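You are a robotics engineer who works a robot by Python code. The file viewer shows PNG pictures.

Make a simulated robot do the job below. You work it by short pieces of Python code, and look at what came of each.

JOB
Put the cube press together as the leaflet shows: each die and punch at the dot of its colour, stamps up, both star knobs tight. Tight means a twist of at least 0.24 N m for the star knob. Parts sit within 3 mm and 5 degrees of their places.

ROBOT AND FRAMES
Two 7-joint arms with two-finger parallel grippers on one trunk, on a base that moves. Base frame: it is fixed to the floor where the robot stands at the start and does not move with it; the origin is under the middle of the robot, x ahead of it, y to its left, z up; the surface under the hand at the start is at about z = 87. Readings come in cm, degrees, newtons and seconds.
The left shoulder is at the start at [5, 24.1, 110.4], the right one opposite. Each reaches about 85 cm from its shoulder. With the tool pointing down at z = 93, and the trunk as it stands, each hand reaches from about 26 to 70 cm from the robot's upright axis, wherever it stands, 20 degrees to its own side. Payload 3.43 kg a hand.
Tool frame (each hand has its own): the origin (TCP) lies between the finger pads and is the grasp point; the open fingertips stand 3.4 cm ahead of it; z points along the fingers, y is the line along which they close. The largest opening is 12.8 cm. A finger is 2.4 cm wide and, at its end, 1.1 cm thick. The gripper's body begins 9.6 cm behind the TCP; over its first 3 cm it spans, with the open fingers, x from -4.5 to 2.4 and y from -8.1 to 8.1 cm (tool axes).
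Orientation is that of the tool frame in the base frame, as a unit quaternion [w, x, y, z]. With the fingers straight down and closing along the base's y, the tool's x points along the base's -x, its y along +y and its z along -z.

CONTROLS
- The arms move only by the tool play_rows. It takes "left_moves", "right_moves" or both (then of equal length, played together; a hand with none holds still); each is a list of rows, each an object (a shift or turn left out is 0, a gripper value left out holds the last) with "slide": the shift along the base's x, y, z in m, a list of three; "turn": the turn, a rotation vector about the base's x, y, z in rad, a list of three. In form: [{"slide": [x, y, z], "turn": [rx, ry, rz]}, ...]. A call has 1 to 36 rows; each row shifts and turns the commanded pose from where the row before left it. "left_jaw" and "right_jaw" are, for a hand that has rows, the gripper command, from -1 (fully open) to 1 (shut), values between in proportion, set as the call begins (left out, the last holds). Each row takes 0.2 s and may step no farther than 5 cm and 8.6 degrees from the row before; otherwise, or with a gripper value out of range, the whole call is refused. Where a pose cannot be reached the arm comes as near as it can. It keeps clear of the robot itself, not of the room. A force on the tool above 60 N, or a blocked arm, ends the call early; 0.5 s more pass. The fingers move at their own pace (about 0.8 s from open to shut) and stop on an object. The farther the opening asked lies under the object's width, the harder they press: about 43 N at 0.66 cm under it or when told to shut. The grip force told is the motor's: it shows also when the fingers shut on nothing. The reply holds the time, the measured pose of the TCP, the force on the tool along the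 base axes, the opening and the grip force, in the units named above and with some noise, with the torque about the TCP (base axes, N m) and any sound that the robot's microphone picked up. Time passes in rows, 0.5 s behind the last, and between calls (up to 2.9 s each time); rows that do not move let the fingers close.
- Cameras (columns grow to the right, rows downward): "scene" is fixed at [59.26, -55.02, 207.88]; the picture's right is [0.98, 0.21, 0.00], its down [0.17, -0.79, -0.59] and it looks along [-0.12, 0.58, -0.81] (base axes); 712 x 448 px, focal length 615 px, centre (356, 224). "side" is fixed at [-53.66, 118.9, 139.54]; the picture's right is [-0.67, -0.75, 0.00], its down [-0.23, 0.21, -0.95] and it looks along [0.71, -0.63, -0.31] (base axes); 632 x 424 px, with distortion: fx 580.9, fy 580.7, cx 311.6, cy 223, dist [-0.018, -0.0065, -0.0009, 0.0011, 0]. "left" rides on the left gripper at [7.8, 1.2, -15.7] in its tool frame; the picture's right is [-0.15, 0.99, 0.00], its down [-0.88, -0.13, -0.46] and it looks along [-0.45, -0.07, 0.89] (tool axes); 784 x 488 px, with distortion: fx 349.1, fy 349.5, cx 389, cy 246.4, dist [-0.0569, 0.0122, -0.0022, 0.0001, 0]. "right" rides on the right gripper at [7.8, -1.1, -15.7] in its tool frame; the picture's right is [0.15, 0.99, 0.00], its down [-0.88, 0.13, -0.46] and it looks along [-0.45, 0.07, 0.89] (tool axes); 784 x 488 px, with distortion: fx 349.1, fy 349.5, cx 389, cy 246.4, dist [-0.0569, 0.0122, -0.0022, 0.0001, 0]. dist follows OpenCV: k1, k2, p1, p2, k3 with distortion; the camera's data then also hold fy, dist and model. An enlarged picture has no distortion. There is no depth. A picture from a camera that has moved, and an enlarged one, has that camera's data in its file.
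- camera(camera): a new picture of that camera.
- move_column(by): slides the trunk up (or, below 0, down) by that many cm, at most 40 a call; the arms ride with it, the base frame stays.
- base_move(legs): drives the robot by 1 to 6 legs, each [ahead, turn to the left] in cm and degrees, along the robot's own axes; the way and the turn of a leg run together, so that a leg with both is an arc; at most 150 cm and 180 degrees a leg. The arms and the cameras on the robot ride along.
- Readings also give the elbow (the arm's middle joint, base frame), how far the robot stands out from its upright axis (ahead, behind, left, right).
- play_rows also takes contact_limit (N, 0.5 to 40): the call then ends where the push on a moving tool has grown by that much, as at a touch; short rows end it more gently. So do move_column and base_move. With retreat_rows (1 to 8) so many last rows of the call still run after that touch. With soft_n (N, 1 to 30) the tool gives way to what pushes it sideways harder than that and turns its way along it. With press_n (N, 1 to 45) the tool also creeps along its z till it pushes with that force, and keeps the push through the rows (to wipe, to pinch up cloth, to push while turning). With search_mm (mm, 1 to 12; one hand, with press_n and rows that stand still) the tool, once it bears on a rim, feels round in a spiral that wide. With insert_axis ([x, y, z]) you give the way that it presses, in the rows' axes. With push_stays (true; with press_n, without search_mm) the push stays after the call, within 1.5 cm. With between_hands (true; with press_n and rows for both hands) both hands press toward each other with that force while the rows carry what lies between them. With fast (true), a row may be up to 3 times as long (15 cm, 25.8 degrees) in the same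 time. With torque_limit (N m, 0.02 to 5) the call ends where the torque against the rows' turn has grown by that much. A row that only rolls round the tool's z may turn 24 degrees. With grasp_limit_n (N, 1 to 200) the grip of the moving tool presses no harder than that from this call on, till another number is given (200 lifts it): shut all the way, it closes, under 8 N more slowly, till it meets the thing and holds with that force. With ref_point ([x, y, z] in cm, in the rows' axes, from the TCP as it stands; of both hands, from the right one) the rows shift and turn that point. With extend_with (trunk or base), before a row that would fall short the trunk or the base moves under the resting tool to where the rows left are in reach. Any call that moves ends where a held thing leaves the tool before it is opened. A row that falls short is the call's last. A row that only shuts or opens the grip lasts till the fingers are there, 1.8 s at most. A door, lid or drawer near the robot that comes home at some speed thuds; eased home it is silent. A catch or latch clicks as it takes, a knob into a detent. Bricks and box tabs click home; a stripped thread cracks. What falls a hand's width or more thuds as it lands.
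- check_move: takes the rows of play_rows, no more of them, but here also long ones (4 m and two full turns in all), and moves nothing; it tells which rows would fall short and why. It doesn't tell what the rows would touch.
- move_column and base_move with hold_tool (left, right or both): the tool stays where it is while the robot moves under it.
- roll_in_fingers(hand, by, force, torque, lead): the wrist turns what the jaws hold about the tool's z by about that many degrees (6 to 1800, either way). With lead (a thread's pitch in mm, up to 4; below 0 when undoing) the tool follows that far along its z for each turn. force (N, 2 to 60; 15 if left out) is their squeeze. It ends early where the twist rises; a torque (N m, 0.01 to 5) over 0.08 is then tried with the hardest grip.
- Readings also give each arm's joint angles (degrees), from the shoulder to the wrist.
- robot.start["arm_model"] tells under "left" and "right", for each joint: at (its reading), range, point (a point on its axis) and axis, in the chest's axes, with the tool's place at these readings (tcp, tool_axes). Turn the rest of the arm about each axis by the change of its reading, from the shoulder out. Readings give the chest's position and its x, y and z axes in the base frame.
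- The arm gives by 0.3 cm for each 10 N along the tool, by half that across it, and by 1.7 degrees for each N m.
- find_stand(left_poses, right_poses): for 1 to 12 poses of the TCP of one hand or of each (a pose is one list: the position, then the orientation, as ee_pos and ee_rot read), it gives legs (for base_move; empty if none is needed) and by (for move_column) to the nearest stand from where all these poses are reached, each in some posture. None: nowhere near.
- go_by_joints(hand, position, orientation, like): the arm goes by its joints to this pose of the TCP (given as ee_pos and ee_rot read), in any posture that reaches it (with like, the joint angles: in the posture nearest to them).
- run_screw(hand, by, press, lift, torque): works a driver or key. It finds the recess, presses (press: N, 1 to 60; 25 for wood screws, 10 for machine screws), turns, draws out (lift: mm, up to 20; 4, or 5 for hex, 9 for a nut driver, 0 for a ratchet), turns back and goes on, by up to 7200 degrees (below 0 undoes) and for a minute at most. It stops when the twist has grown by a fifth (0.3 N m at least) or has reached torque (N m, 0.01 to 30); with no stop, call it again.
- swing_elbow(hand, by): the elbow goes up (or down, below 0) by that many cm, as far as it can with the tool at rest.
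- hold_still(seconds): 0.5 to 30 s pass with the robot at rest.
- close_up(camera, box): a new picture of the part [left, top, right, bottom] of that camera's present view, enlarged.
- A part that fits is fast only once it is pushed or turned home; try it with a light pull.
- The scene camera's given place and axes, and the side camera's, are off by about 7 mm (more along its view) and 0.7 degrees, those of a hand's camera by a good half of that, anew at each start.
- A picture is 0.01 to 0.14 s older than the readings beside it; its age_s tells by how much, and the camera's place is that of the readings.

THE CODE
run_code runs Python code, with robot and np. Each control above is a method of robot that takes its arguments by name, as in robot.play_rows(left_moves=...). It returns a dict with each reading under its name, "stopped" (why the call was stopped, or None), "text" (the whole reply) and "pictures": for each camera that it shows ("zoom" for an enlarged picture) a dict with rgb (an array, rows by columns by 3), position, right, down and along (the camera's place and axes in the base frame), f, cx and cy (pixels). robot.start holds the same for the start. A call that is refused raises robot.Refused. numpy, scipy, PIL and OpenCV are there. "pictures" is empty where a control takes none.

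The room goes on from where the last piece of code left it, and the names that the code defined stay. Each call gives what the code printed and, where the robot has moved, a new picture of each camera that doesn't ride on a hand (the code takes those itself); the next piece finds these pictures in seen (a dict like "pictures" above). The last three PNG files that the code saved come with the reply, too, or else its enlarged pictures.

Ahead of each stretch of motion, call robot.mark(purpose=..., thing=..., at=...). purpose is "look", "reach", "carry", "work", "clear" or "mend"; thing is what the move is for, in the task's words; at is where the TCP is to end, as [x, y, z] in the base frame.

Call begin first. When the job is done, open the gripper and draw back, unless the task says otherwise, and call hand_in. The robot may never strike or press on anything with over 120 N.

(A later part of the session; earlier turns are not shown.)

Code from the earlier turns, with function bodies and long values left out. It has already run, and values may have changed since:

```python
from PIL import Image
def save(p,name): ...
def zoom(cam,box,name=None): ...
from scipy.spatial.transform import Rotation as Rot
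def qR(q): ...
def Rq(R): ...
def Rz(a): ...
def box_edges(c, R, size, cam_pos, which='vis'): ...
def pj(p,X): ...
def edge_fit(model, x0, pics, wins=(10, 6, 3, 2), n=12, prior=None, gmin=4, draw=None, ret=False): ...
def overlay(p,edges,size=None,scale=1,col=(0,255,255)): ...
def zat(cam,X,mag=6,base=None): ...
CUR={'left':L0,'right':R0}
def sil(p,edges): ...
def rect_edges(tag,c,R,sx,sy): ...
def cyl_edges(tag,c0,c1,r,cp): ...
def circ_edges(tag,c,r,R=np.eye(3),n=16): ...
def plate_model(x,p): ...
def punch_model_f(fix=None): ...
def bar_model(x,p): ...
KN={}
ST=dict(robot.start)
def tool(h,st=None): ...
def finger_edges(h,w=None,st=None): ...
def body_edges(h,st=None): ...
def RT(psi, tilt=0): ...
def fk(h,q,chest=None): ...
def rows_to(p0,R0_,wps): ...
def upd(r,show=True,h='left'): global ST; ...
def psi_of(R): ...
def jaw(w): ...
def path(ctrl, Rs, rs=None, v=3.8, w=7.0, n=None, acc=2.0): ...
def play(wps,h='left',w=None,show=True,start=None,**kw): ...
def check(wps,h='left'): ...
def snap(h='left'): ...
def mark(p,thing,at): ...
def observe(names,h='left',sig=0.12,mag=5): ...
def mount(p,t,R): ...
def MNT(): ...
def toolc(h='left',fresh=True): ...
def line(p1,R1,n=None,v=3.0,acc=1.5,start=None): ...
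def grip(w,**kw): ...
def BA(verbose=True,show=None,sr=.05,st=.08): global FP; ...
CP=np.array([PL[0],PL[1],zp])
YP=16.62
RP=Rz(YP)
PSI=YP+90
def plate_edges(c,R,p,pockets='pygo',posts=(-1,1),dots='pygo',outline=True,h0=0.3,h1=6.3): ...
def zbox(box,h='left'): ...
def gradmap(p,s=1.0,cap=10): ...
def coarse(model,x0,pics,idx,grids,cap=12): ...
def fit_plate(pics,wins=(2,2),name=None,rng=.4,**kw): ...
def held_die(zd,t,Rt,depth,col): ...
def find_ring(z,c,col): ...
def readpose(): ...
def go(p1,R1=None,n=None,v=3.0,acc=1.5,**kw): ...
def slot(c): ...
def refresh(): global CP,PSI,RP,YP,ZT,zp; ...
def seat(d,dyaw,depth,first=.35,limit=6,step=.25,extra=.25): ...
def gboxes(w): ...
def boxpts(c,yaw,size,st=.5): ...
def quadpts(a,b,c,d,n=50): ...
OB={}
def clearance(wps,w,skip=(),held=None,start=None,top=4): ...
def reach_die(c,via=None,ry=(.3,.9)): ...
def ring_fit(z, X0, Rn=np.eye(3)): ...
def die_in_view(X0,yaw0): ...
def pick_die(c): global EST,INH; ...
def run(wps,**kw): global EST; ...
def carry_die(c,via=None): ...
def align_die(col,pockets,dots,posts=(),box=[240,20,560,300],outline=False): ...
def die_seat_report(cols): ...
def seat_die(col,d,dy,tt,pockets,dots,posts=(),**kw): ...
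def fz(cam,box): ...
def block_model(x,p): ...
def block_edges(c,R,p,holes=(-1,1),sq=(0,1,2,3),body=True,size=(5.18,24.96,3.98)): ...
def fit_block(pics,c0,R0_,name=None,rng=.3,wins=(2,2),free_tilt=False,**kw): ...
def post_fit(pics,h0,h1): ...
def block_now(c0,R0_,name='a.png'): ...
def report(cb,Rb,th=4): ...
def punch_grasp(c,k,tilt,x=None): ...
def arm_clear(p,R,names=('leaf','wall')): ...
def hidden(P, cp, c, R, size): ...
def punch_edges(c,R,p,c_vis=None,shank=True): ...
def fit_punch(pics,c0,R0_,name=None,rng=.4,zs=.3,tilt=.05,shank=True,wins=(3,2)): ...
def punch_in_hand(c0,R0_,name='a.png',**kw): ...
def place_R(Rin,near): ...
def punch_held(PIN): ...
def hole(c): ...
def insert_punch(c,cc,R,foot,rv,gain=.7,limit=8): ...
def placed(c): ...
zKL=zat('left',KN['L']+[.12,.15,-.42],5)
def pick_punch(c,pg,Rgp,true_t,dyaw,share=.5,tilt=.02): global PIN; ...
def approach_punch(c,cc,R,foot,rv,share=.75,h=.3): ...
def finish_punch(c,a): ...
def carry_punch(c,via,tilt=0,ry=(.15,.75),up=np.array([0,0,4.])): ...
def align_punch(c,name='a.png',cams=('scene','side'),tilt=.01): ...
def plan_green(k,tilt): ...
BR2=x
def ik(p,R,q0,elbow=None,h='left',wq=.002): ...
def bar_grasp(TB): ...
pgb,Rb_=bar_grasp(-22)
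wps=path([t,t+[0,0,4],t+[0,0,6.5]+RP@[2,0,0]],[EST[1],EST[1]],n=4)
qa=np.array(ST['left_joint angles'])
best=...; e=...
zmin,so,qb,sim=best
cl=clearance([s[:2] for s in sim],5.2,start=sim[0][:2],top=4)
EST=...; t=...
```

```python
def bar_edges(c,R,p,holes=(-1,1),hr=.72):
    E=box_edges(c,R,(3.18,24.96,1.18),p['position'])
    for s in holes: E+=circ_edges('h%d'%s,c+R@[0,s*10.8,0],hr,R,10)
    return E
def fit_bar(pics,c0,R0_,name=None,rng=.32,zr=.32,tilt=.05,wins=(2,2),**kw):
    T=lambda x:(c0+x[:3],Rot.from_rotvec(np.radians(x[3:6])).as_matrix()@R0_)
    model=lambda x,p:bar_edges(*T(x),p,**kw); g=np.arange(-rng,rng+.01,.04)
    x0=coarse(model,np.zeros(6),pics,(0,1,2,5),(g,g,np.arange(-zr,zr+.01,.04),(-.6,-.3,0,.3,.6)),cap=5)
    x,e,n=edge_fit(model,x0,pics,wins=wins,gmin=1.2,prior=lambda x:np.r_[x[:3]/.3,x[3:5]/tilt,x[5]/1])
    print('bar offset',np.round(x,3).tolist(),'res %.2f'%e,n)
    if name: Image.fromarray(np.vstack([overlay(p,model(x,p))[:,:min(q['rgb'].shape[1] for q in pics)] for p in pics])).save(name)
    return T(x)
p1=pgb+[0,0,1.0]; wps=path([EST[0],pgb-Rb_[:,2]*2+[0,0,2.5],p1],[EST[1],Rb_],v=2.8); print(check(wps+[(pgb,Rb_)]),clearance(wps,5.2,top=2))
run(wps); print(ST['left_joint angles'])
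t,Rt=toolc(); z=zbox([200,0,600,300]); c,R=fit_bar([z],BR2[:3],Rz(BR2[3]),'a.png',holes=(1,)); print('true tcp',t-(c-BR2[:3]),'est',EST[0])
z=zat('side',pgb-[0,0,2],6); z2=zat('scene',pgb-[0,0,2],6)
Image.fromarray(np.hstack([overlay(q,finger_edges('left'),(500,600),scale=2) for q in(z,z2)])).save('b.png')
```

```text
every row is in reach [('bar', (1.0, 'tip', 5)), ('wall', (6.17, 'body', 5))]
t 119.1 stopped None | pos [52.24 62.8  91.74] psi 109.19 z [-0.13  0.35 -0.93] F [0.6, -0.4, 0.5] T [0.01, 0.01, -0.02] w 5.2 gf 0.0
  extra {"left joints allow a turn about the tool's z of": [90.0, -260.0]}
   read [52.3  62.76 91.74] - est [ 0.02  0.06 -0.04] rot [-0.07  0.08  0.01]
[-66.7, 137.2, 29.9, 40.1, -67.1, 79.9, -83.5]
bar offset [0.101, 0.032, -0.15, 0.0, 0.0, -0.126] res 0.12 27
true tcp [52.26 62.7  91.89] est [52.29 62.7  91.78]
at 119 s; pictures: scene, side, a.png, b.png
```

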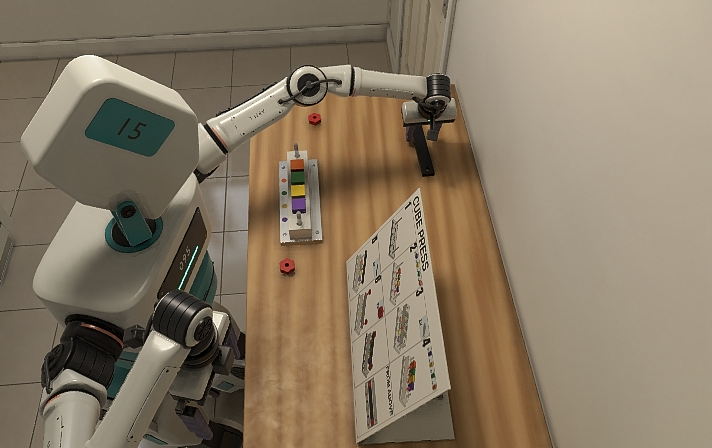

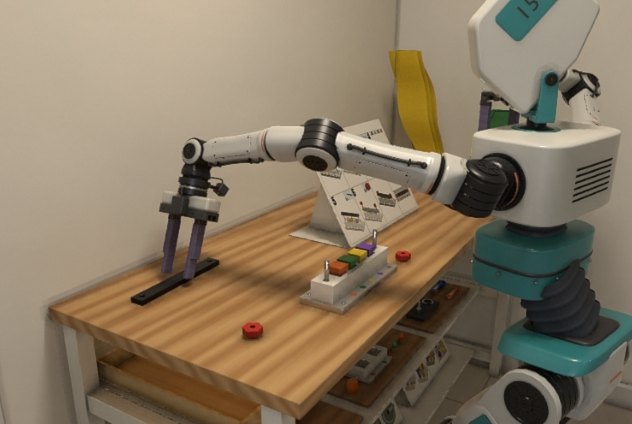

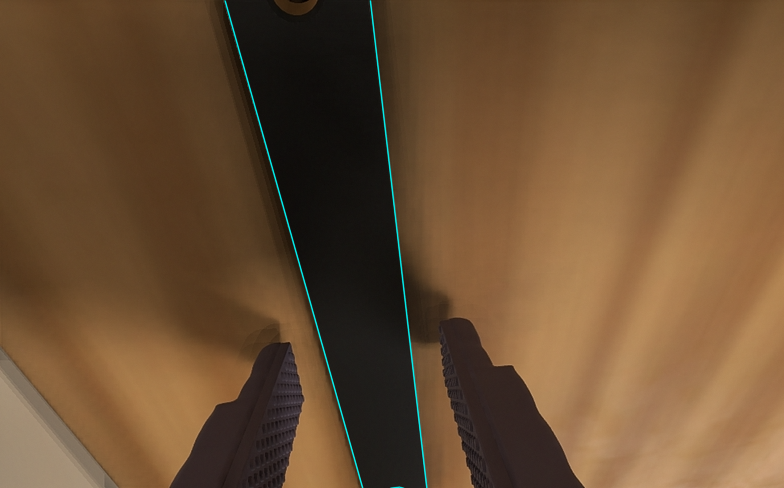

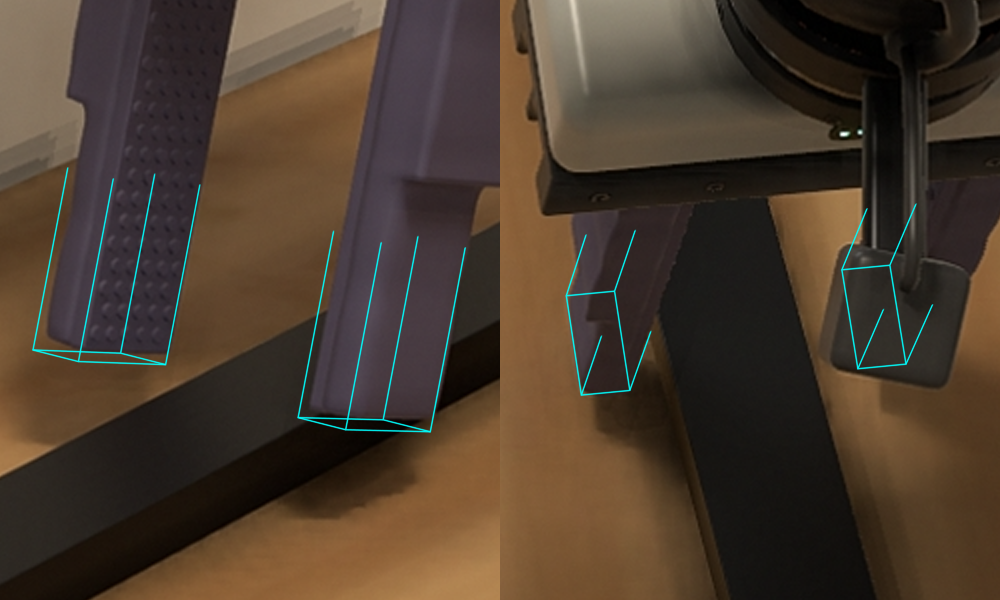

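```python
t=EST[0]; run([(t-[0,0,.5],Rb_),(t-[0,0,.85],Rb_),(t-[0,0,1.07],Rb_)],contact_limit=4)
grip(0,grasp_limit_n=200)
t,Rt=toolc(); z=zbox([200,0,600,330]); c,R=fit_bar([z],BR2[:3],Rz(BR2[3]),'a.png',holes=(1,),zr=.2)
RIN=(Rt.T@(c-t),Rt.T@R); print('in hand',RIN[0],'planned',Rb_.T@(BR2[:3]-pgb))
save(zat('side',pgb-[0,0,2],6),'b.png')
```

```text
t 120.2 stopped None | pos [52.25 62.64 90.67] psi 109.16 z [-0.12  0.35 -0.93] F [0.8, -0.1, -0.2] T [0.0, 0.0, 0.02] w 5.2 gf 0.0
  extra {"left joints allow a turn about the tool's z of": [90.0, -260.0]}
   read [52.2  62.69 90.67] - est [-0.08 -0.01 -0.04] rot [-0.14  0.05  0.03]
t 121.2 stopped None | pos [52.26 62.63 90.67] psi 109.07 z [-0.12  0.35 -0.93] F [-0.7, -0.5, -0.1] T [-0.02, -0.01, -0.03] w 3.13 gf 42.7
  extra {'left_mean force': [0.22, 0.04, -0.05], 'right_mean force': [-0.24, -0.21, 0.25], "left joints allow a turn about the tool's z of": [90.0, -260.0]}
bar offset [-0.208, 0.348, -0.167, -0.007, -0.003, -0.076] res 0.40 59
in hand [-0.07 -0.02  2.86] planned [ 0.22 -0.    2.68]
at 121 s; pictures: scene, side, a.png, b.png
```

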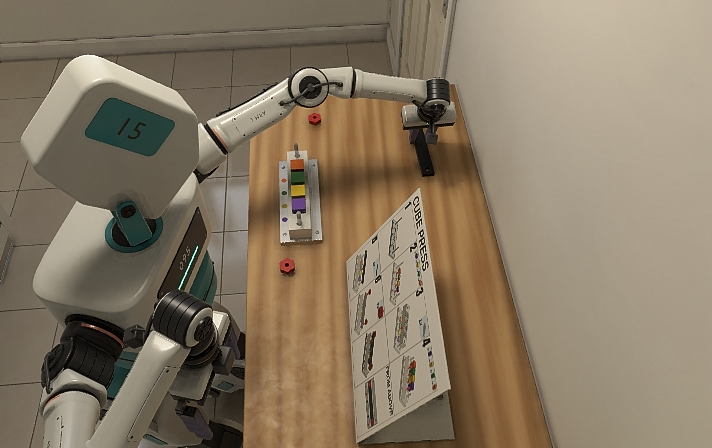

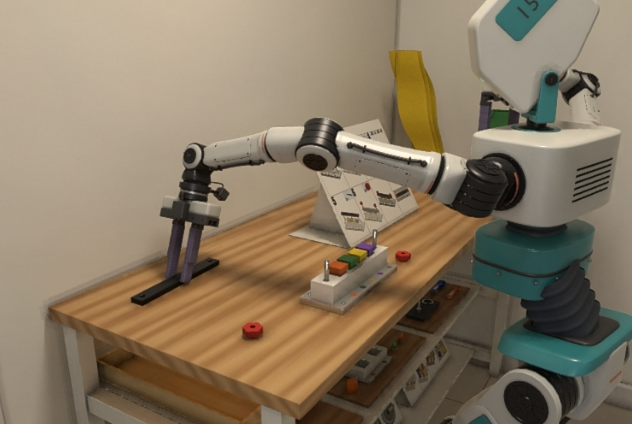

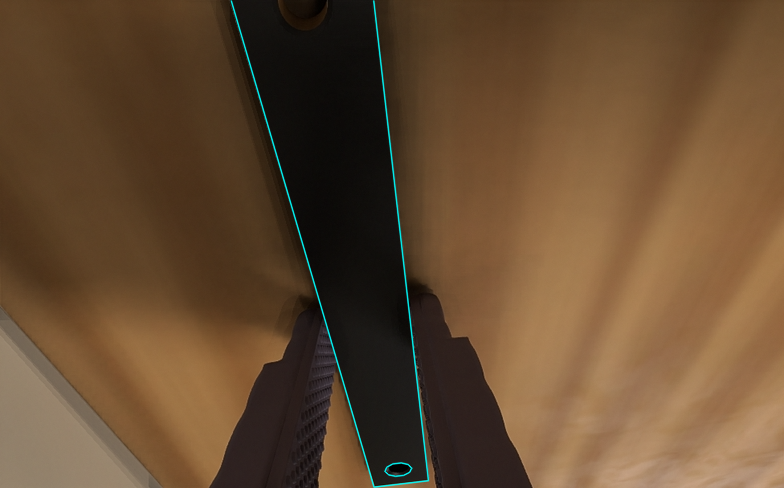

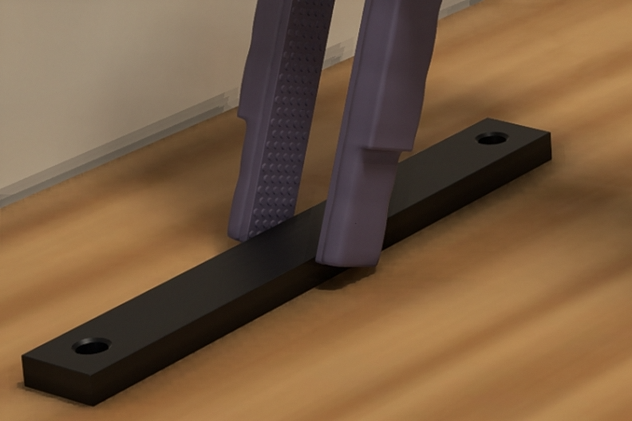

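```python
EST[0]=np.array([52.26,62.67,90.7]); RIN=(Rb_.T@(BR2[:3]-EST[0]),Rb_.T@Rz(BR2[3]))
Rg=RP@RIN[1].T; tgt=CP+[0,0,8.08+.9+1.2]-Rg@RIN[0]; t=EST[0]
wps=path([t,t+[-.5,-.5,4],t+[-7,-7,11],tgt+RP@[8,2,3.5],tgt+[0,0,2.6],tgt],[EST[1],Rg],[.1,.8],v=3.0,acc=3)
held=((RIN[0]+RIN[1]@[0,0,-.6],RIN[1]),[1.6,12.5,.6],'held'); cl=clearance(wps,3.15,skip=['bar'],held=held,top=5); ck=check(wps+[(tgt-[0,0,3.3],Rg)]); print(len(wps),cl,ck)
if all(v[0]>.7 for k,v in cl) and 'every row' in ck:
    mark('carry','bar',tgt-[0,0,3.2]); run(wps); print(ST['left_elbow'],ST['left_joint angles']); save(CUR['left'],'c.png')
    def bar_now(name='a.png',tilt=1):
        c0=EST[0]+EST[1]@RIN[0]; R0_=EST[1]@RIN[1]
        pics=[zat('side',c0+R0_@[0,5,-2],5.5),zat('side',c0+R0_@[0,-7,-2],6),zat('scene',c0+R0_@[0,-6,-1],6),zat('scene',c0+R0_@[0,6,-1],6)]
        cb,Rb=fit_bar(pics,c0,R0_,None,rng=.44,zr=.44,tilt=tilt,wins=(4,3,2))
        ims=[overlay(p,bar_edges(cb,Rb,p))[:420,:630] for p in pics]; Image.fromarray(np.vstack([np.hstack(ims[:2]),np.hstack(ims[2:])])).save(name)
        report(cb,Rb,1.2); return cb,Rb
    cb,Rb=bar_now()
```

```text
18 [('post-1', (0.82, 'held', 17)), ('post1', (0.82, 'held', 17)), ('pun_o', (3.23, 'held', 17)), ('pun_g', (3.24, 'held', 17)), ('pun_y', (3.25, 'held', 17))] every row is in reach
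t 125.2 stopped None | pos [ 25.86  35.79 101.38] psi 106.57 z [-0.11  0.36 -0.93] F [0.3, 0.0, -3.0] T [-0.04, -0.01, 0.01] w 3.13 gf 43.3
  extra {"left joints allow a turn about the tool's z of": [150.0, -200.0]}
   read [ 25.87  35.83 101.33] - est [0.13 0.05 0.12] rot [-0.07  0.03 -0.03]
[7.21, 46.36, 132.59] [0.1, 133.5, 16.3, 135.8, -58.4, 89.0, -27.1]
bar offset [-0.035, 0.155, 0.103, -0.1, 0.937, 0.044] res 0.36 414
 hole -1 bottom, plate axes [-0.001, 0.162, 9.05]
 hole 1 bottom, plate axes [-0.017, 0.162, 9.115]
 rot (plate axes) [0.17 0.93 0.04]
at 125 s; pictures: scene, side, c.png, a.png
```

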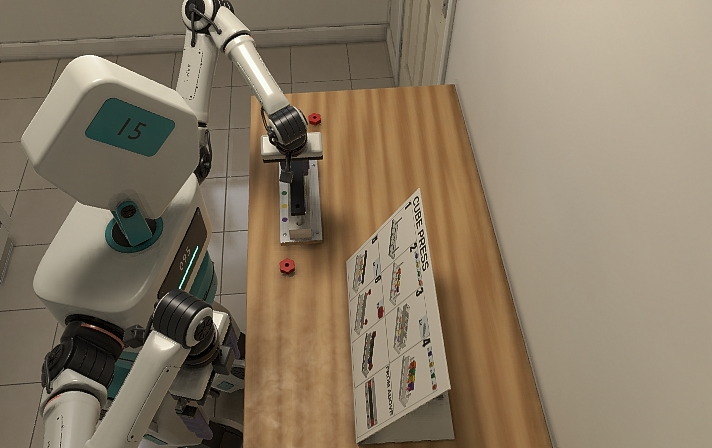

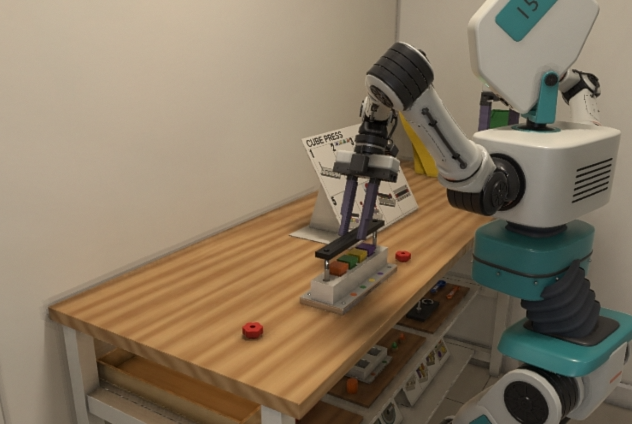

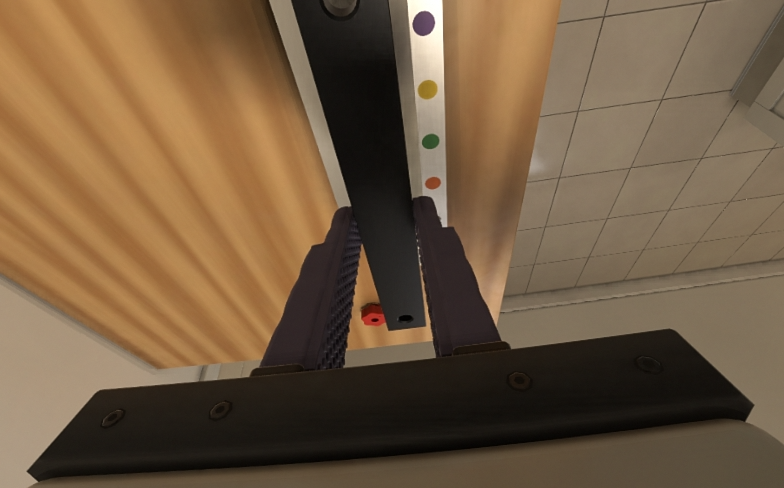

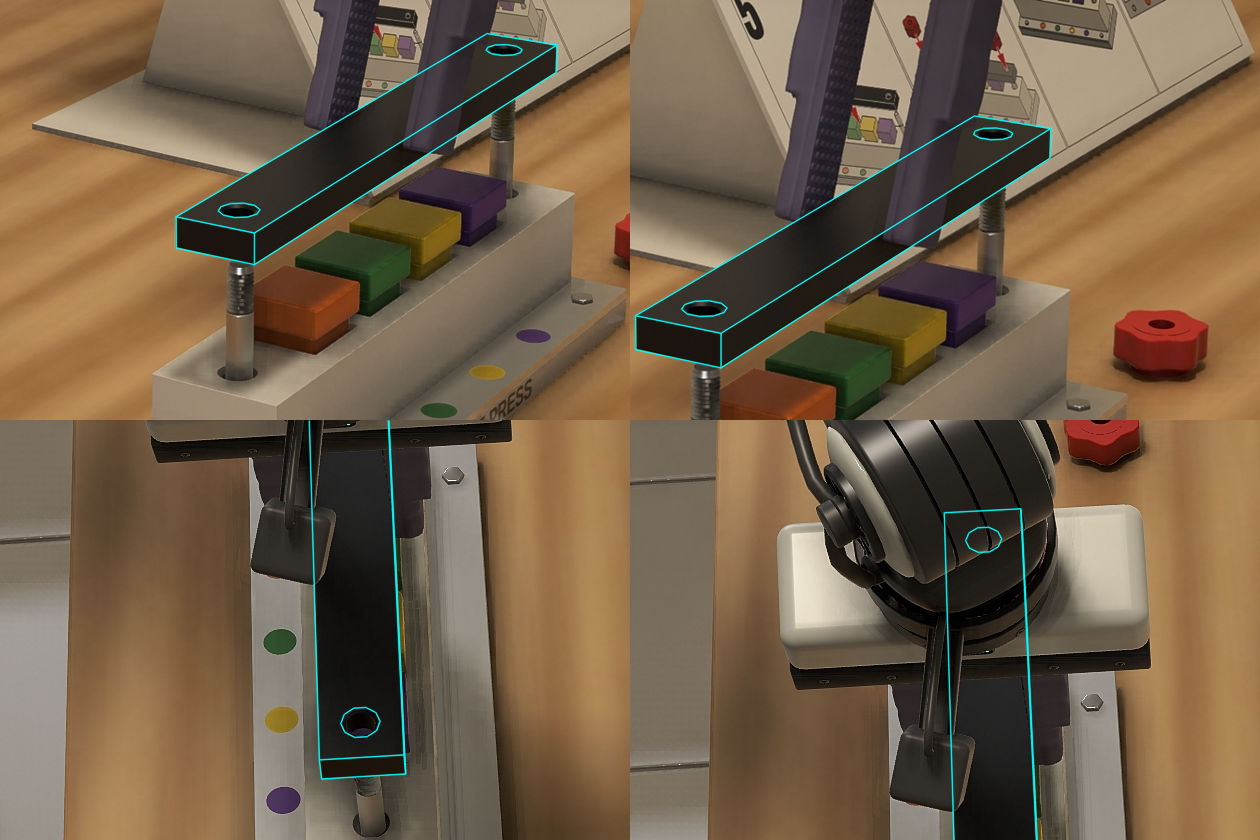

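```python
save(zoom('left',[280,0,410,80]),'b.png')
t0=EST[0].copy(); D=9.08-5.75; p1=t0+RP@[.015,-.14,0]
R1=Rot.from_rotvec(RP@np.radians([-.15,0,-.03])).as_matrix()@EST[1]
zs=np.r_[np.arange(.4,D-.5,.4),np.arange(D-.4,D+.3,.22)]
r=run([(p1-[0,0,z],R1) for z in zs],contact_limit=9); print('expected',t0[2]+.1-D)
cb,Rb=bar_now()
```

```text
t 128.3 stopped stopped in row 11 (left hand): the force on the tool changed by as much as was asked; the commanded pose now lies on the row's line, as far along as the tool got | pos [25.94 35.61 98.09] psi 106.72 z [-0.11  0.36 -0.93] F [-0.2, 0.1, 2.0] T [-0.06, 0.01, 0.04] w 3.13 gf 43.0
  extra {"left joints allow a turn about the tool's z of": [160.0, -200.0], 'stopped in row 11 (left hand)': "the force on the tool changed by as much as was asked; the commanded pose now lies on the row's line, as far along as the tool got"}
   read [25.97 35.6  98.02] - est [0. 0. 0.] rot [0.02 0.05 0.07]
expected 97.98068372992361
bar offset [-0.175, 0.169, -0.023, 0.041, 0.659, 0.075] res 0.44 401
 hole -1 bottom, plate axes [0.047, -0.036, 5.752]
 hole 1 bottom, plate axes [0.03, -0.036, 5.782]
 rot (plate axes) [0.08 0.62 0.05]
at 128 s; pictures: scene, side, b.png, a.png
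```

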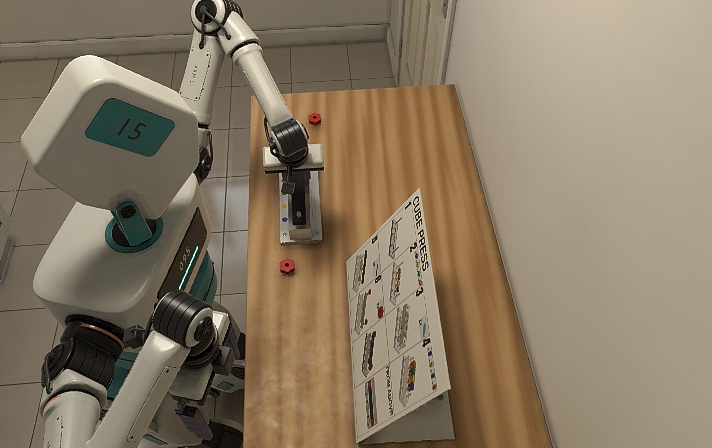

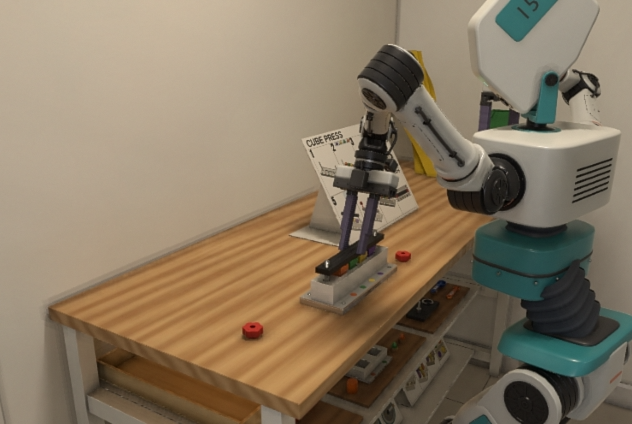

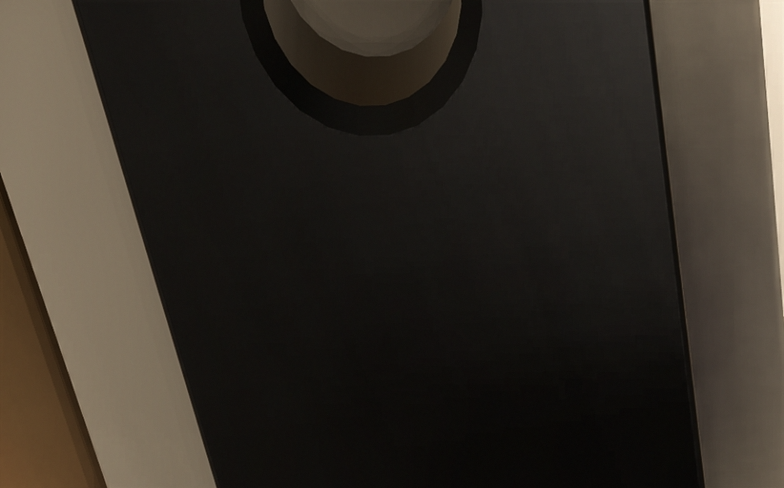

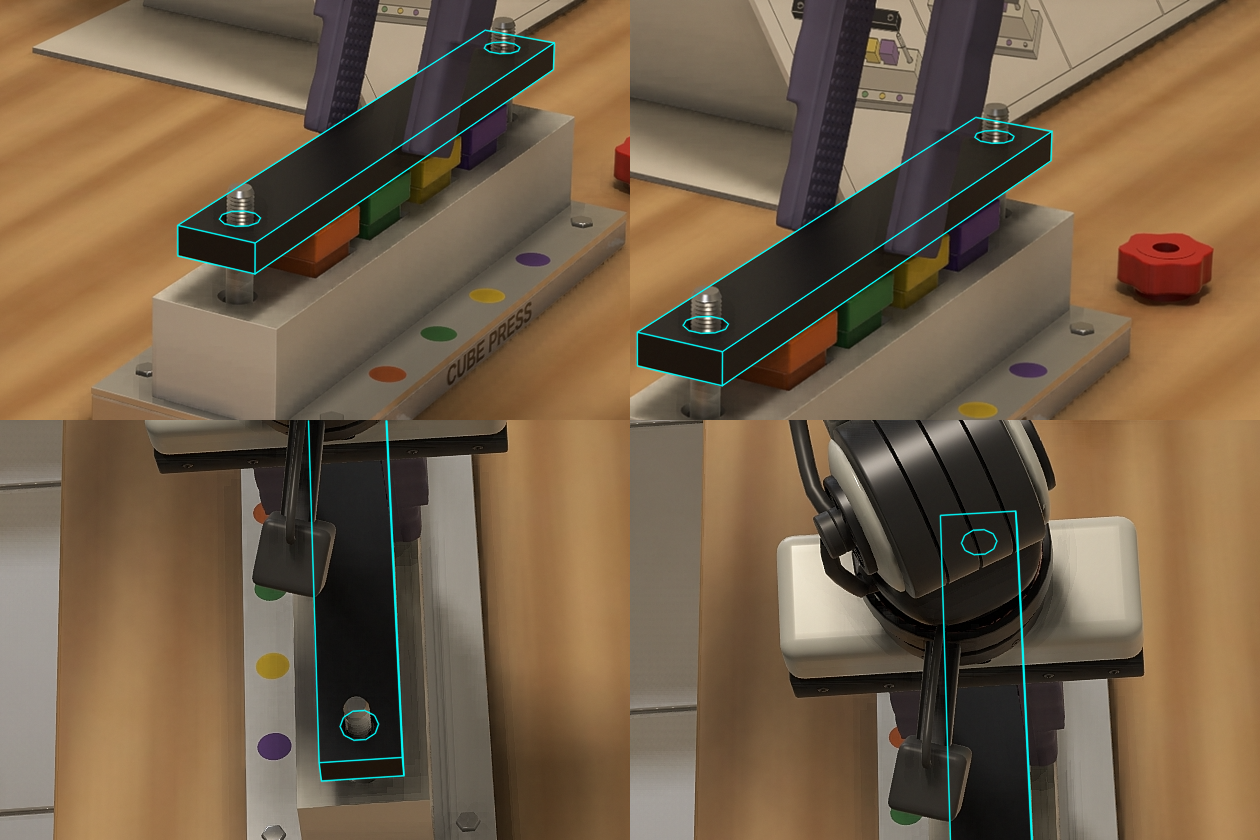

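```python
OB['bar']=boxpts(CP+[0,0,6.96],YP,(3.2,25,1.2),.5)
def knob_edges(c,R,p,r0=1.75,a=.12,hr=.53,H=1.3,side=True,n=36):
    th=np.arange(n)*2*np.pi/n; r=r0+a*np.cos(6*th); V=c+np.c_[r*np.cos(th),r*np.sin(th),0*th]@R.T
    E=[(('t',i),V[i],V[(i+1)%n]) for i in range(n)]+circ_edges('h',c,hr,R,12)
    if side:
        v=p['position']-c; v=R.T@v; az=np.arctan2(v[1],v[0]); dn=R@[0,0,-H]
        E+=[(('b',i),V[i]+dn,V[(i+1)%n]+dn) for i in range(n) if np.cos(th[i]+np.pi/n-round(az*20)/20)>.4]
    return E
KD=[1.75,.12,.53,1.3]
def fit_knob(pics,c0,yaw0=None,name=None,free=False,rng=.3,zs=.24,side=True,yr=3):
    global KD
    best=None; g=np.arange(-rng,rng+.01,.04)
    model=lambda x,p:knob_edges(c0+x[:3],Rz(x[3]),p,*x[4:8],side=side)
    for y in([yaw0] if yaw0 is not None else range(0,60,12)):
        x0=coarse(model,[0,0,0,y]+list(KD),pics,(0,1,2,3),(g,g,np.arange(-zs,zs+.01,.06),np.arange(-2,3)*yr),cap=5)
        x,e,n=edge_fit(model,x0,pics,wins=(4,3,2),n=3,gmin=1.5,prior=lambda x:np.r_[x[:3]/.5,(x[4:]-KD)/(.3 if free else .001)])
        if best is None or (e+.3)/n<best[0]: best=((e+.3)/n,x,e,n)
    _,x,e,n=best; print('knob',c0+x[:3],'yaw %.1f'%(x[3]%60),x[4:],'res %.2f'%e,n)
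    if free: KD=list(x[4:8])
    if name: Image.fromarray(np.hstack([overlay(p,model(x,p),(400,400),scale=2 if p['cam']!='left' else 1) for p in pics])).save(name)
    return c0+x[:3],x[3]%60
cL=KN['L']+[.12,.15,-.42]; cR=KN['R']+[.1,-.02,-.25]
KL=fit_knob([zat('scene',cL),zat('side',cL),zKL],cL,name='a.png',free=True)
KR=fit_knob([zat('scene',cR),zat('side',cR)],cR,name='b.png')
POST={s:CP+RP@[0,s*10.8,8.08] for s in(-1,1)}; print(POST)
for nm,P in(('knobR',KR[0]+[0,0,2.2]),('knobR up',KR[0]+[0,0,8]),('postR',POST[-1]+[0,0,3.5]),('postL',POST[1]+[0,0,3.5]),('knobL',KL[0]+[0,0,2.2])):
    q,e=ik(P,RT(100),np.array([-10,135,25,138,-60,70,-10.]),wq=.0005); print(nm,q,round(e,3),fk('left',q)[2][3])
```

```text
knob [22.38 65.24 88.82] yaw 52.0 [1.74 0.15 0.53 1.3 ] res 0.52 556
knob [27.78 16.77 88.82] yaw 48.6 [1.74 0.15 0.53 1.3 ] res 0.39 330
{-1: array([28.61, 26.23, 96.62]), 1: array([22.46, 46.93, 96.62])}
knobR [-32.91 146.    41.66 140.67 -62.64  53.28  -2.77] 0.0 [ 20.61  40.37 131.82]
knobR up [-21.84 144.97  42.93 137.3  -47.88  60.18 -12.76] 0.0 [ 16.08  40.81 134.18]
postR [ -7.64 126.13  28.89 134.71 -51.65  77.35 -27.84] 0.0 [  9.25  48.61 129.09]
postL [ 37.66 137.27 -37.5  125.16 -54.65  78.12 -78.53] 0.0 [ -7.18  46.07 128.77]
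knobL [  24.97  125.67  -56.82   93.18  -56.2    65.53 -109.07] 0.0 [ -1.09  50.3  126.04]
at 128 s; pictures: a.png, b.png
```

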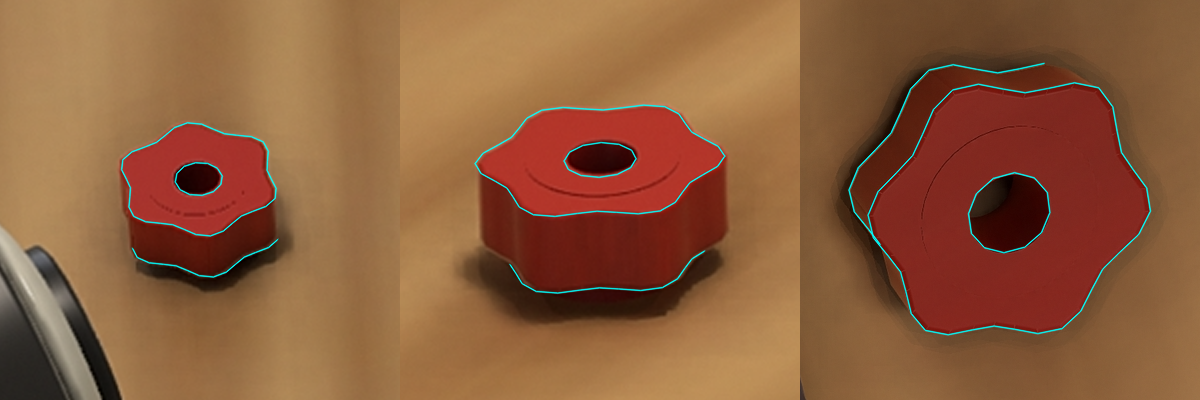

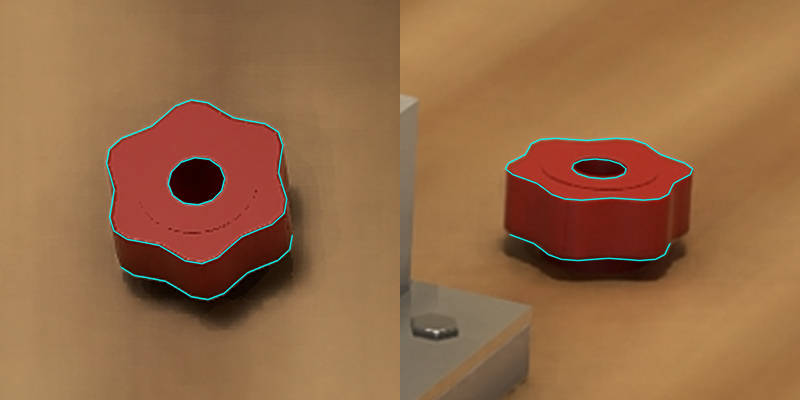

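```python
OB['knobL']=boxpts(KL[0],KL[1],(3.4,3.4,1.8)); OB['knobR']=boxpts(KR[0],KR[1],(3.4,3.4,1.8))
pgk=KL[0]+[0,0,2.0]; Rk=RT(KL[1]+60); pre=pgk+[0,0,2.8]; t=EST[0]
wps=path([t,t+[0,0,4],t+RP@[1,8,6.5],pre+[.5,-5,8],pre+[0,0,3],pre],[EST[1],Rk],[.1,.75],v=3.5); cl=clearance(wps,5.4,top=5); ck=check(wps+[(pgk,Rk)]); print(len(wps),cl,ck)
if all(v[0]>.4 for k,v in cl) and 'every row' in ck:
    mark('clear','bar',t+[0,0,3]); grip(5.4)
    mark('reach','left star knob',pgk); run(wps); print(ST['left_elbow'],ST['left_joint angles'])
    t,Rt=toolc(); z=zat('left',KL[0],5); k=fit_knob([z],KL[0],KL[1],'a.png',zs=.12,yr=1); print('rel tcp',k[0]-t,'true tcp',t-(k[0]-KL[0]),'est',EST[0])
    save(zat('side',CP+[0,0,5],5),'b.png')
```

```text
13 [('pun_y', (0.96, 'tip', 0)), ('bar', (0.96, 'tip', 0)), ('pun_g', (1.25, 'tip', 0)), ('knobL', (1.45, 'tip', 12)), ('block', (2.17, 'tip', 0))] every row is in reach
t 129.0 stopped None | pos [25.8  35.66 98.04] psi 106.73 z [-0.11  0.36 -0.93] F [-0.5, -0.1, 0.7] T [0.02, 0.03, 0.01] w 5.44 gf 0.2
  extra {'left_mean force': [-0.12, 0.35, 0.2], 'right_mean force': [0.02, -0.01, 0.13], "left joints allow a turn about the tool's z of": [160.0, -200.0]}
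t 132.0 stopped None | pos [22.13 65.29 93.45] psi 112.02 z [-0. -0. -1.] F [-0.2, 0.3, -0.5] T [0.01, 0.01, -0.01] w 5.44 gf 0.1
  extra {"left joints allow a turn about the tool's z of": [80.0, -300.0]}
   read [22.2  65.35 93.37] - est [-0.18  0.11 -0.25] rot [-0.16  0.04 -0.  ]
[-4.42, 52.15, 120.22] [50.2, 118.6, -60.6, 92.4, -72.3, 83.0, -90.5]
knob [22.41 65.18 88.84] yaw 51.9 [1.74 0.15 0.53 1.3 ] res 0.33 193
rel tcp [ 0.15 -0.23 -4.45] true tcp [22.23 65.47 93.27] est [22.38 65.24 93.62]
at 132 s; pictures: scene, side, a.png, b.png
```

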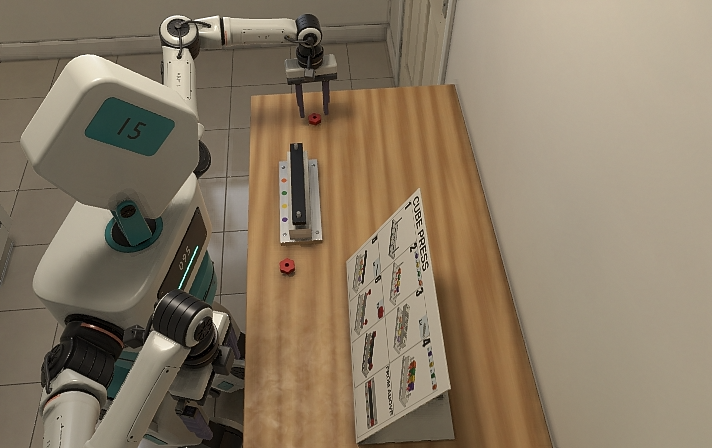

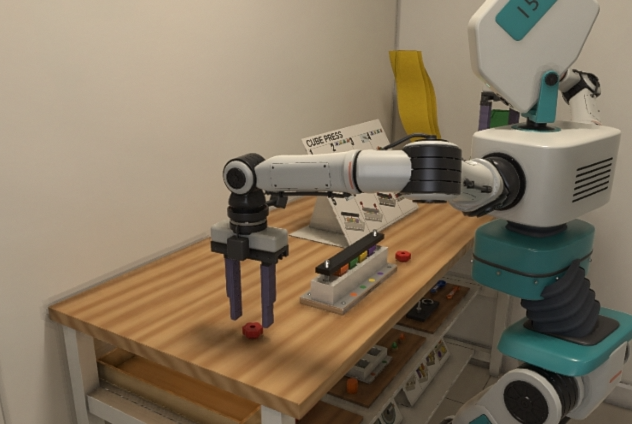

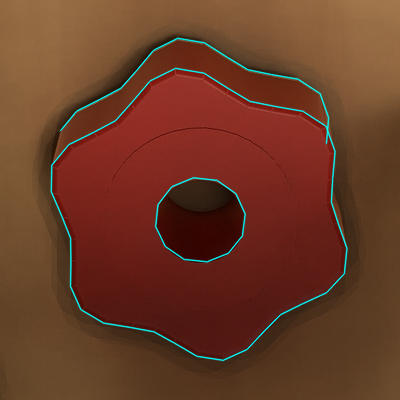

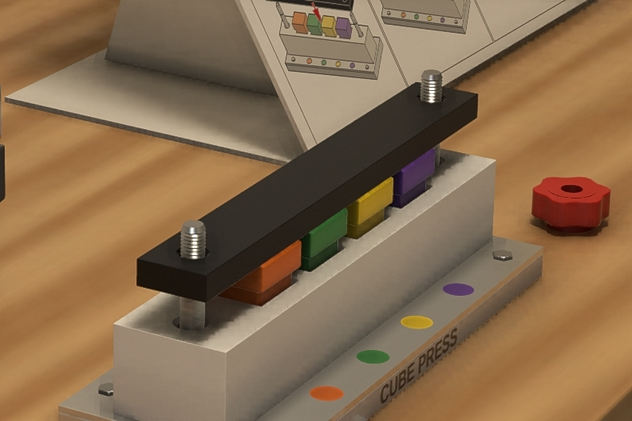

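```python
def knob_rel(c0,yaw,name='a.png',side=False):
    t,Rt=toolc(); z=zat('left',c0,5); k=fit_knob([z],c0,yaw,name,zs=.12,yr=1,side=side); r=Rt.T@(k[0]-t); print('knob in tool',r,'yaw-psi %.1f'%((k[1]-psi_of(Rt)+30)%60-30)); return r,Rt,k,t
def pick_knob(K,true_t,R):
    global KIN
    EST[0]=EST[0]+.6*(true_t-EST[0]); go(K[0]+[0,0,2.0],R,n=3)
    r,Rt,k,t=knob_rel(K[0],K[1])
    if abs(r[0])>.09: go(EST[0]+Rt@[r[0],r[1],0],n=1)
    grip(0,grasp_limit_n=25); KIN,Rt,k,t=knob_rel(K[0],K[1]); assert 3.1<ST['left_gripper_width']<3.6
pick_knob(KL,t-(k[0]-KL[0]),Rk)
```

```text
t 132.8 stopped None | pos [22.38 65.02 90.99] psi 112.02 z [-0.  0. -1.] F [-0.6, -0.1, -0.3] T [-0.03, -0.01, -0.01] w 5.44 gf 0.2
  extra {"left joints allow a turn about the tool's z of": [80.0, -310.0]}
   read [22.42 65.11 90.94] - est [ 0.05 -0.13  0.13] rot [-0.04  0.09  0.04]
knob [22.42 65.18 88.86] yaw 52.0 [1.74 0.15 0.53 1.3 ] res 0.39 144
knob in tool [0.   0.05 2.04] yaw-psi -0.0
t 134.3 stopped None | pos [22.27 65.05 91.02] psi 112.02 z [-0.  0. -1.] F [-0.2, 0.1, 1.3] T [-0.03, -0.02, 0.03] w 3.4 gf 25.4
  extra {'left_mean force': [0.11, -0.17, 0.22], 'right_mean force': [-0.03, -0.06, -0.03], "left joints allow a turn about the tool's z of": [80.0, -310.0]}
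knob [22.38 65.19 88.89] yaw 52.0 [1.74 0.15 0.53 1.3 ] res 0.43 144
knob in tool [-0.03  0.02  2.07] yaw-psi 0.0
at 134 s; pictures: scene, side, a.png
```

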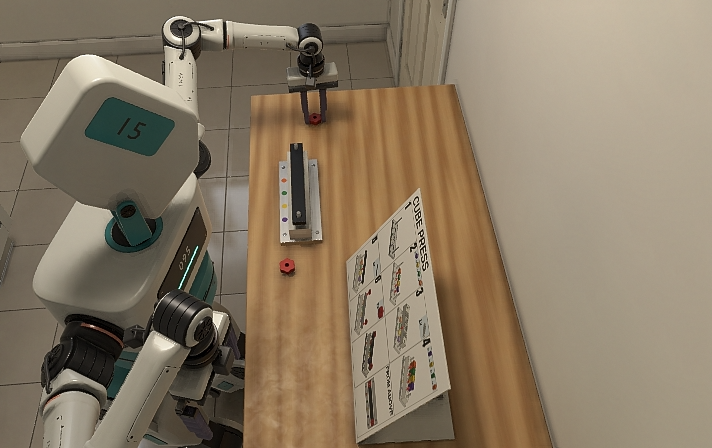

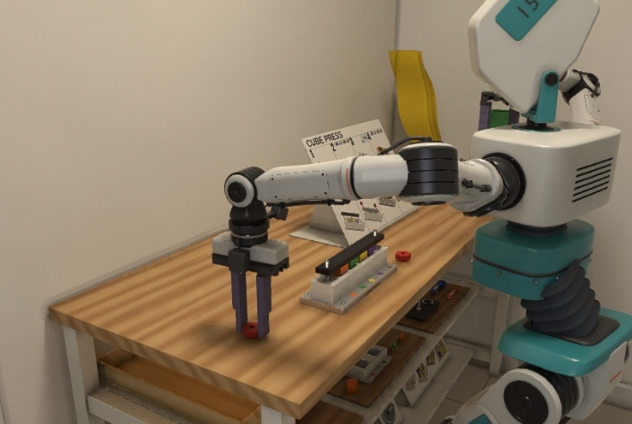

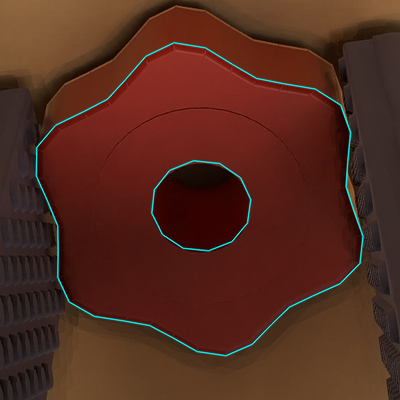

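```python
EST[0]=np.array([22.36,65.14,90.92])
def carry_knob(s,psi0,psi1,via,nm):
    Rg=RT(psi1); tgt=POST[s]+[0,0,.5+1.8]-Rg@KIN; t=EST[0]
    wps=path([t,t+[0,0,5]]+via(t,tgt)+[tgt+[0,0,2.5],tgt],[EST[1],RT((psi0+psi1)/2),Rg],[.04,.48,.92],v=3.3,w=8.2)
    cl=clearance(wps,3.4,skip=[nm],held=(KIN+[0,0,.9],[1.9,1.9,.9],'held'),top=4); ck=check(wps); print(len(wps),cl,ck)
    return wps,all(v[0]>.4 for k,v in cl) and 'every row' in ck,tgt
wps,ok,tgt=carry_knob(1,112,286,lambda t,g:[t+[0,-5,12],g+[0,5,3]],'knobL')
def knob_now(s,name='a.png',cams=('scene','side'),dz=0):
    c0=EST[0]+EST[1]@KIN+[0,0,dz]; k=fit_knob([zat(c,c0) for c in cams],c0,KYAW(),name,rng=.36,zs=.36,yr=2); print('knob bottom rel post top',np.round(k[0]-[0,0,1.8]-POST[s],3).tolist()); return k
KYAW=lambda:psi_of(EST[1])%60
if ok:
    mark('carry','left star knob',tgt-[0,0,.7]); run(wps); print(ST['left_elbow'],ST['left_joint angles']); save(CUR['left'],'b.png'); k=knob_now(1)
```

```text
24 [('post1', (0.42, 'held', 23)), ('bar', (1.62, 'held', 23)), ('pun_o', (2.96, 'held', 23)), ('block', (4.58, 'held', 23))] every row is in reach
t 139.5 stopped None | pos [ 22.38  47.14 100.95] psi -74.31 z [-0. -0. -1.] F [-0.1, -0.8, -0.7] T [0.01, 0.0, -0.01] w 3.4 gf 25.0
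  extra {"left joints allow a turn about the tool's z of": [290.0, -70.0]}
   read [ 22.36  47.14 100.94] - est [-0.07  0.19 -0.05] rot [-0.12  0.11 -0.33]
[-7.65, 47.62, 126.61] [42.7, 133.2, -37.4, 124.2, -57.2, 84.0, 109.5]
knob [22.38 47.15 98.82] yaw 44.7 [1.74 0.15 0.53 1.3 ] res 0.54 324
knob bottom rel post top [-0.078, 0.219, 0.398]
at 139 s; pictures: scene, side, b.png, a.png
```

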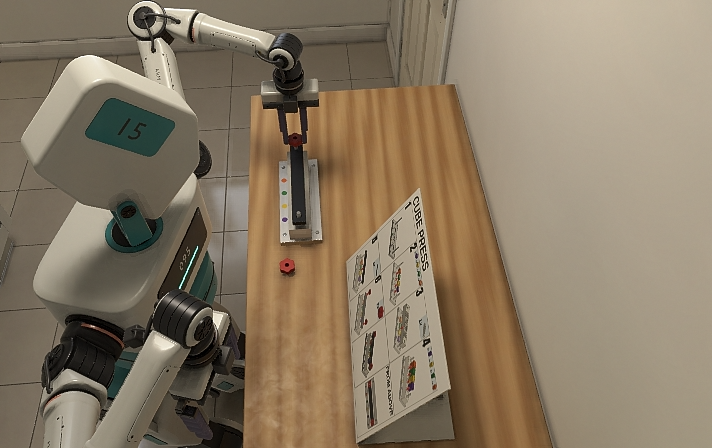

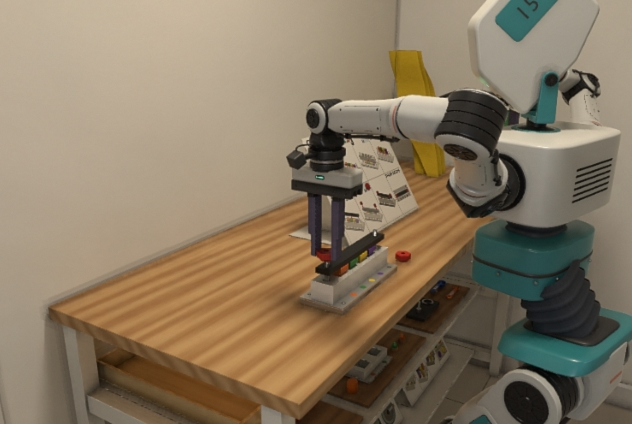

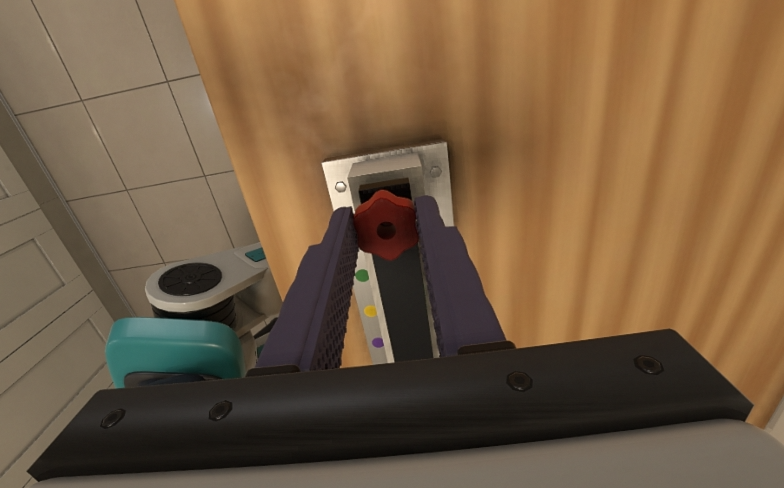

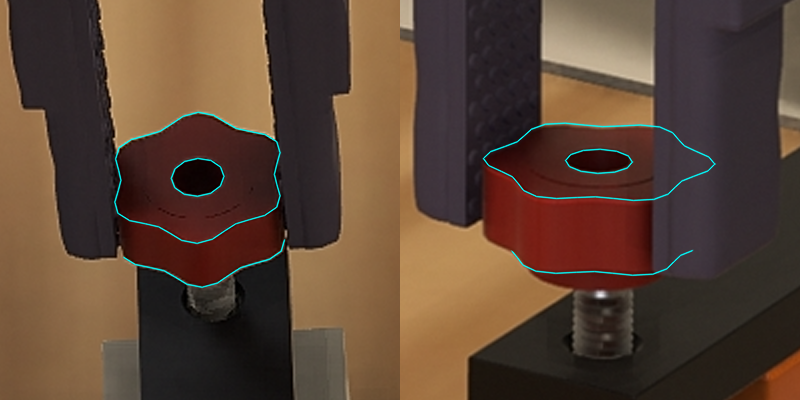

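```python
def set_knob(s,k):
    d=POST[s]-(k[0]-[0,0,1.8])
    if np.hypot(*d[:2])>.1:
        go(EST[0]+[d[0]*.85,d[1]*.85,d[2]+.18],n=1); k=knob_now(s); d=POST[s]-(k[0]-[0,0,1.8])
    if np.hypot(*d[:2])>.15: return k
    t=EST[0].copy(); zs=np.arange(.1,-d[2]+.75,.15)
    run([(t+[d[0],d[1],-z],EST[1]) for z in zs],contact_limit=4); return knob_now(s)
k=set_knob(1,k)
```

```text
t 140.2 stopped None | pos [ 22.61  47.01 100.85] psi -73.90 z [ 0. -0. -1.] F [-0.3, -0.2, 1.1] T [0.0, -0.02, 0.0] w 3.4 gf 25.0
  extra {"left joints allow a turn about the tool's z of": [290.0, -70.0]}
   read [ 22.47  47.   100.77] - est [-0.02  0.23 -0.01] rot [-0.12  0.06  0.14]
knob [22.51 46.94 98.57] yaw 44.8 [1.74 0.15 0.53 1.3 ] res 0.52 321
knob bottom rel post top [0.05, 0.005, 0.148]
t 141.9 stopped stopped in row 6 (left hand): the force on the tool changed by as much as was asked; the commanded pose now lies on the row's line, as far along as the tool got | pos [ 22.49  46.94 100.15] psi -73.74 z [-0.  0. -1.] F [-1.1, 4.2, 0.7] T [0.03, 0.0, -0.01] w 3.4 gf 24.9
  extra {"left joints allow a turn about the tool's z of": [290.0, -70.0], 'stopped in row 6 (left hand)': "the force on the tool changed by as much as was asked; the commanded pose now lies on the row's line, as far along as the tool got"}
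   read [ 22.42  47.02 100.17] - est [0. 0. 0.] rot [0.2  0.08 0.15]
knob [22.45 46.94 97.92] yaw 45.6 [1.74 0.15 0.53 1.3 ] res 0.52 329
knob bottom rel post top [-0.003, 0.001, -0.496]
at 142 s; pictures: scene, side, a.png
```

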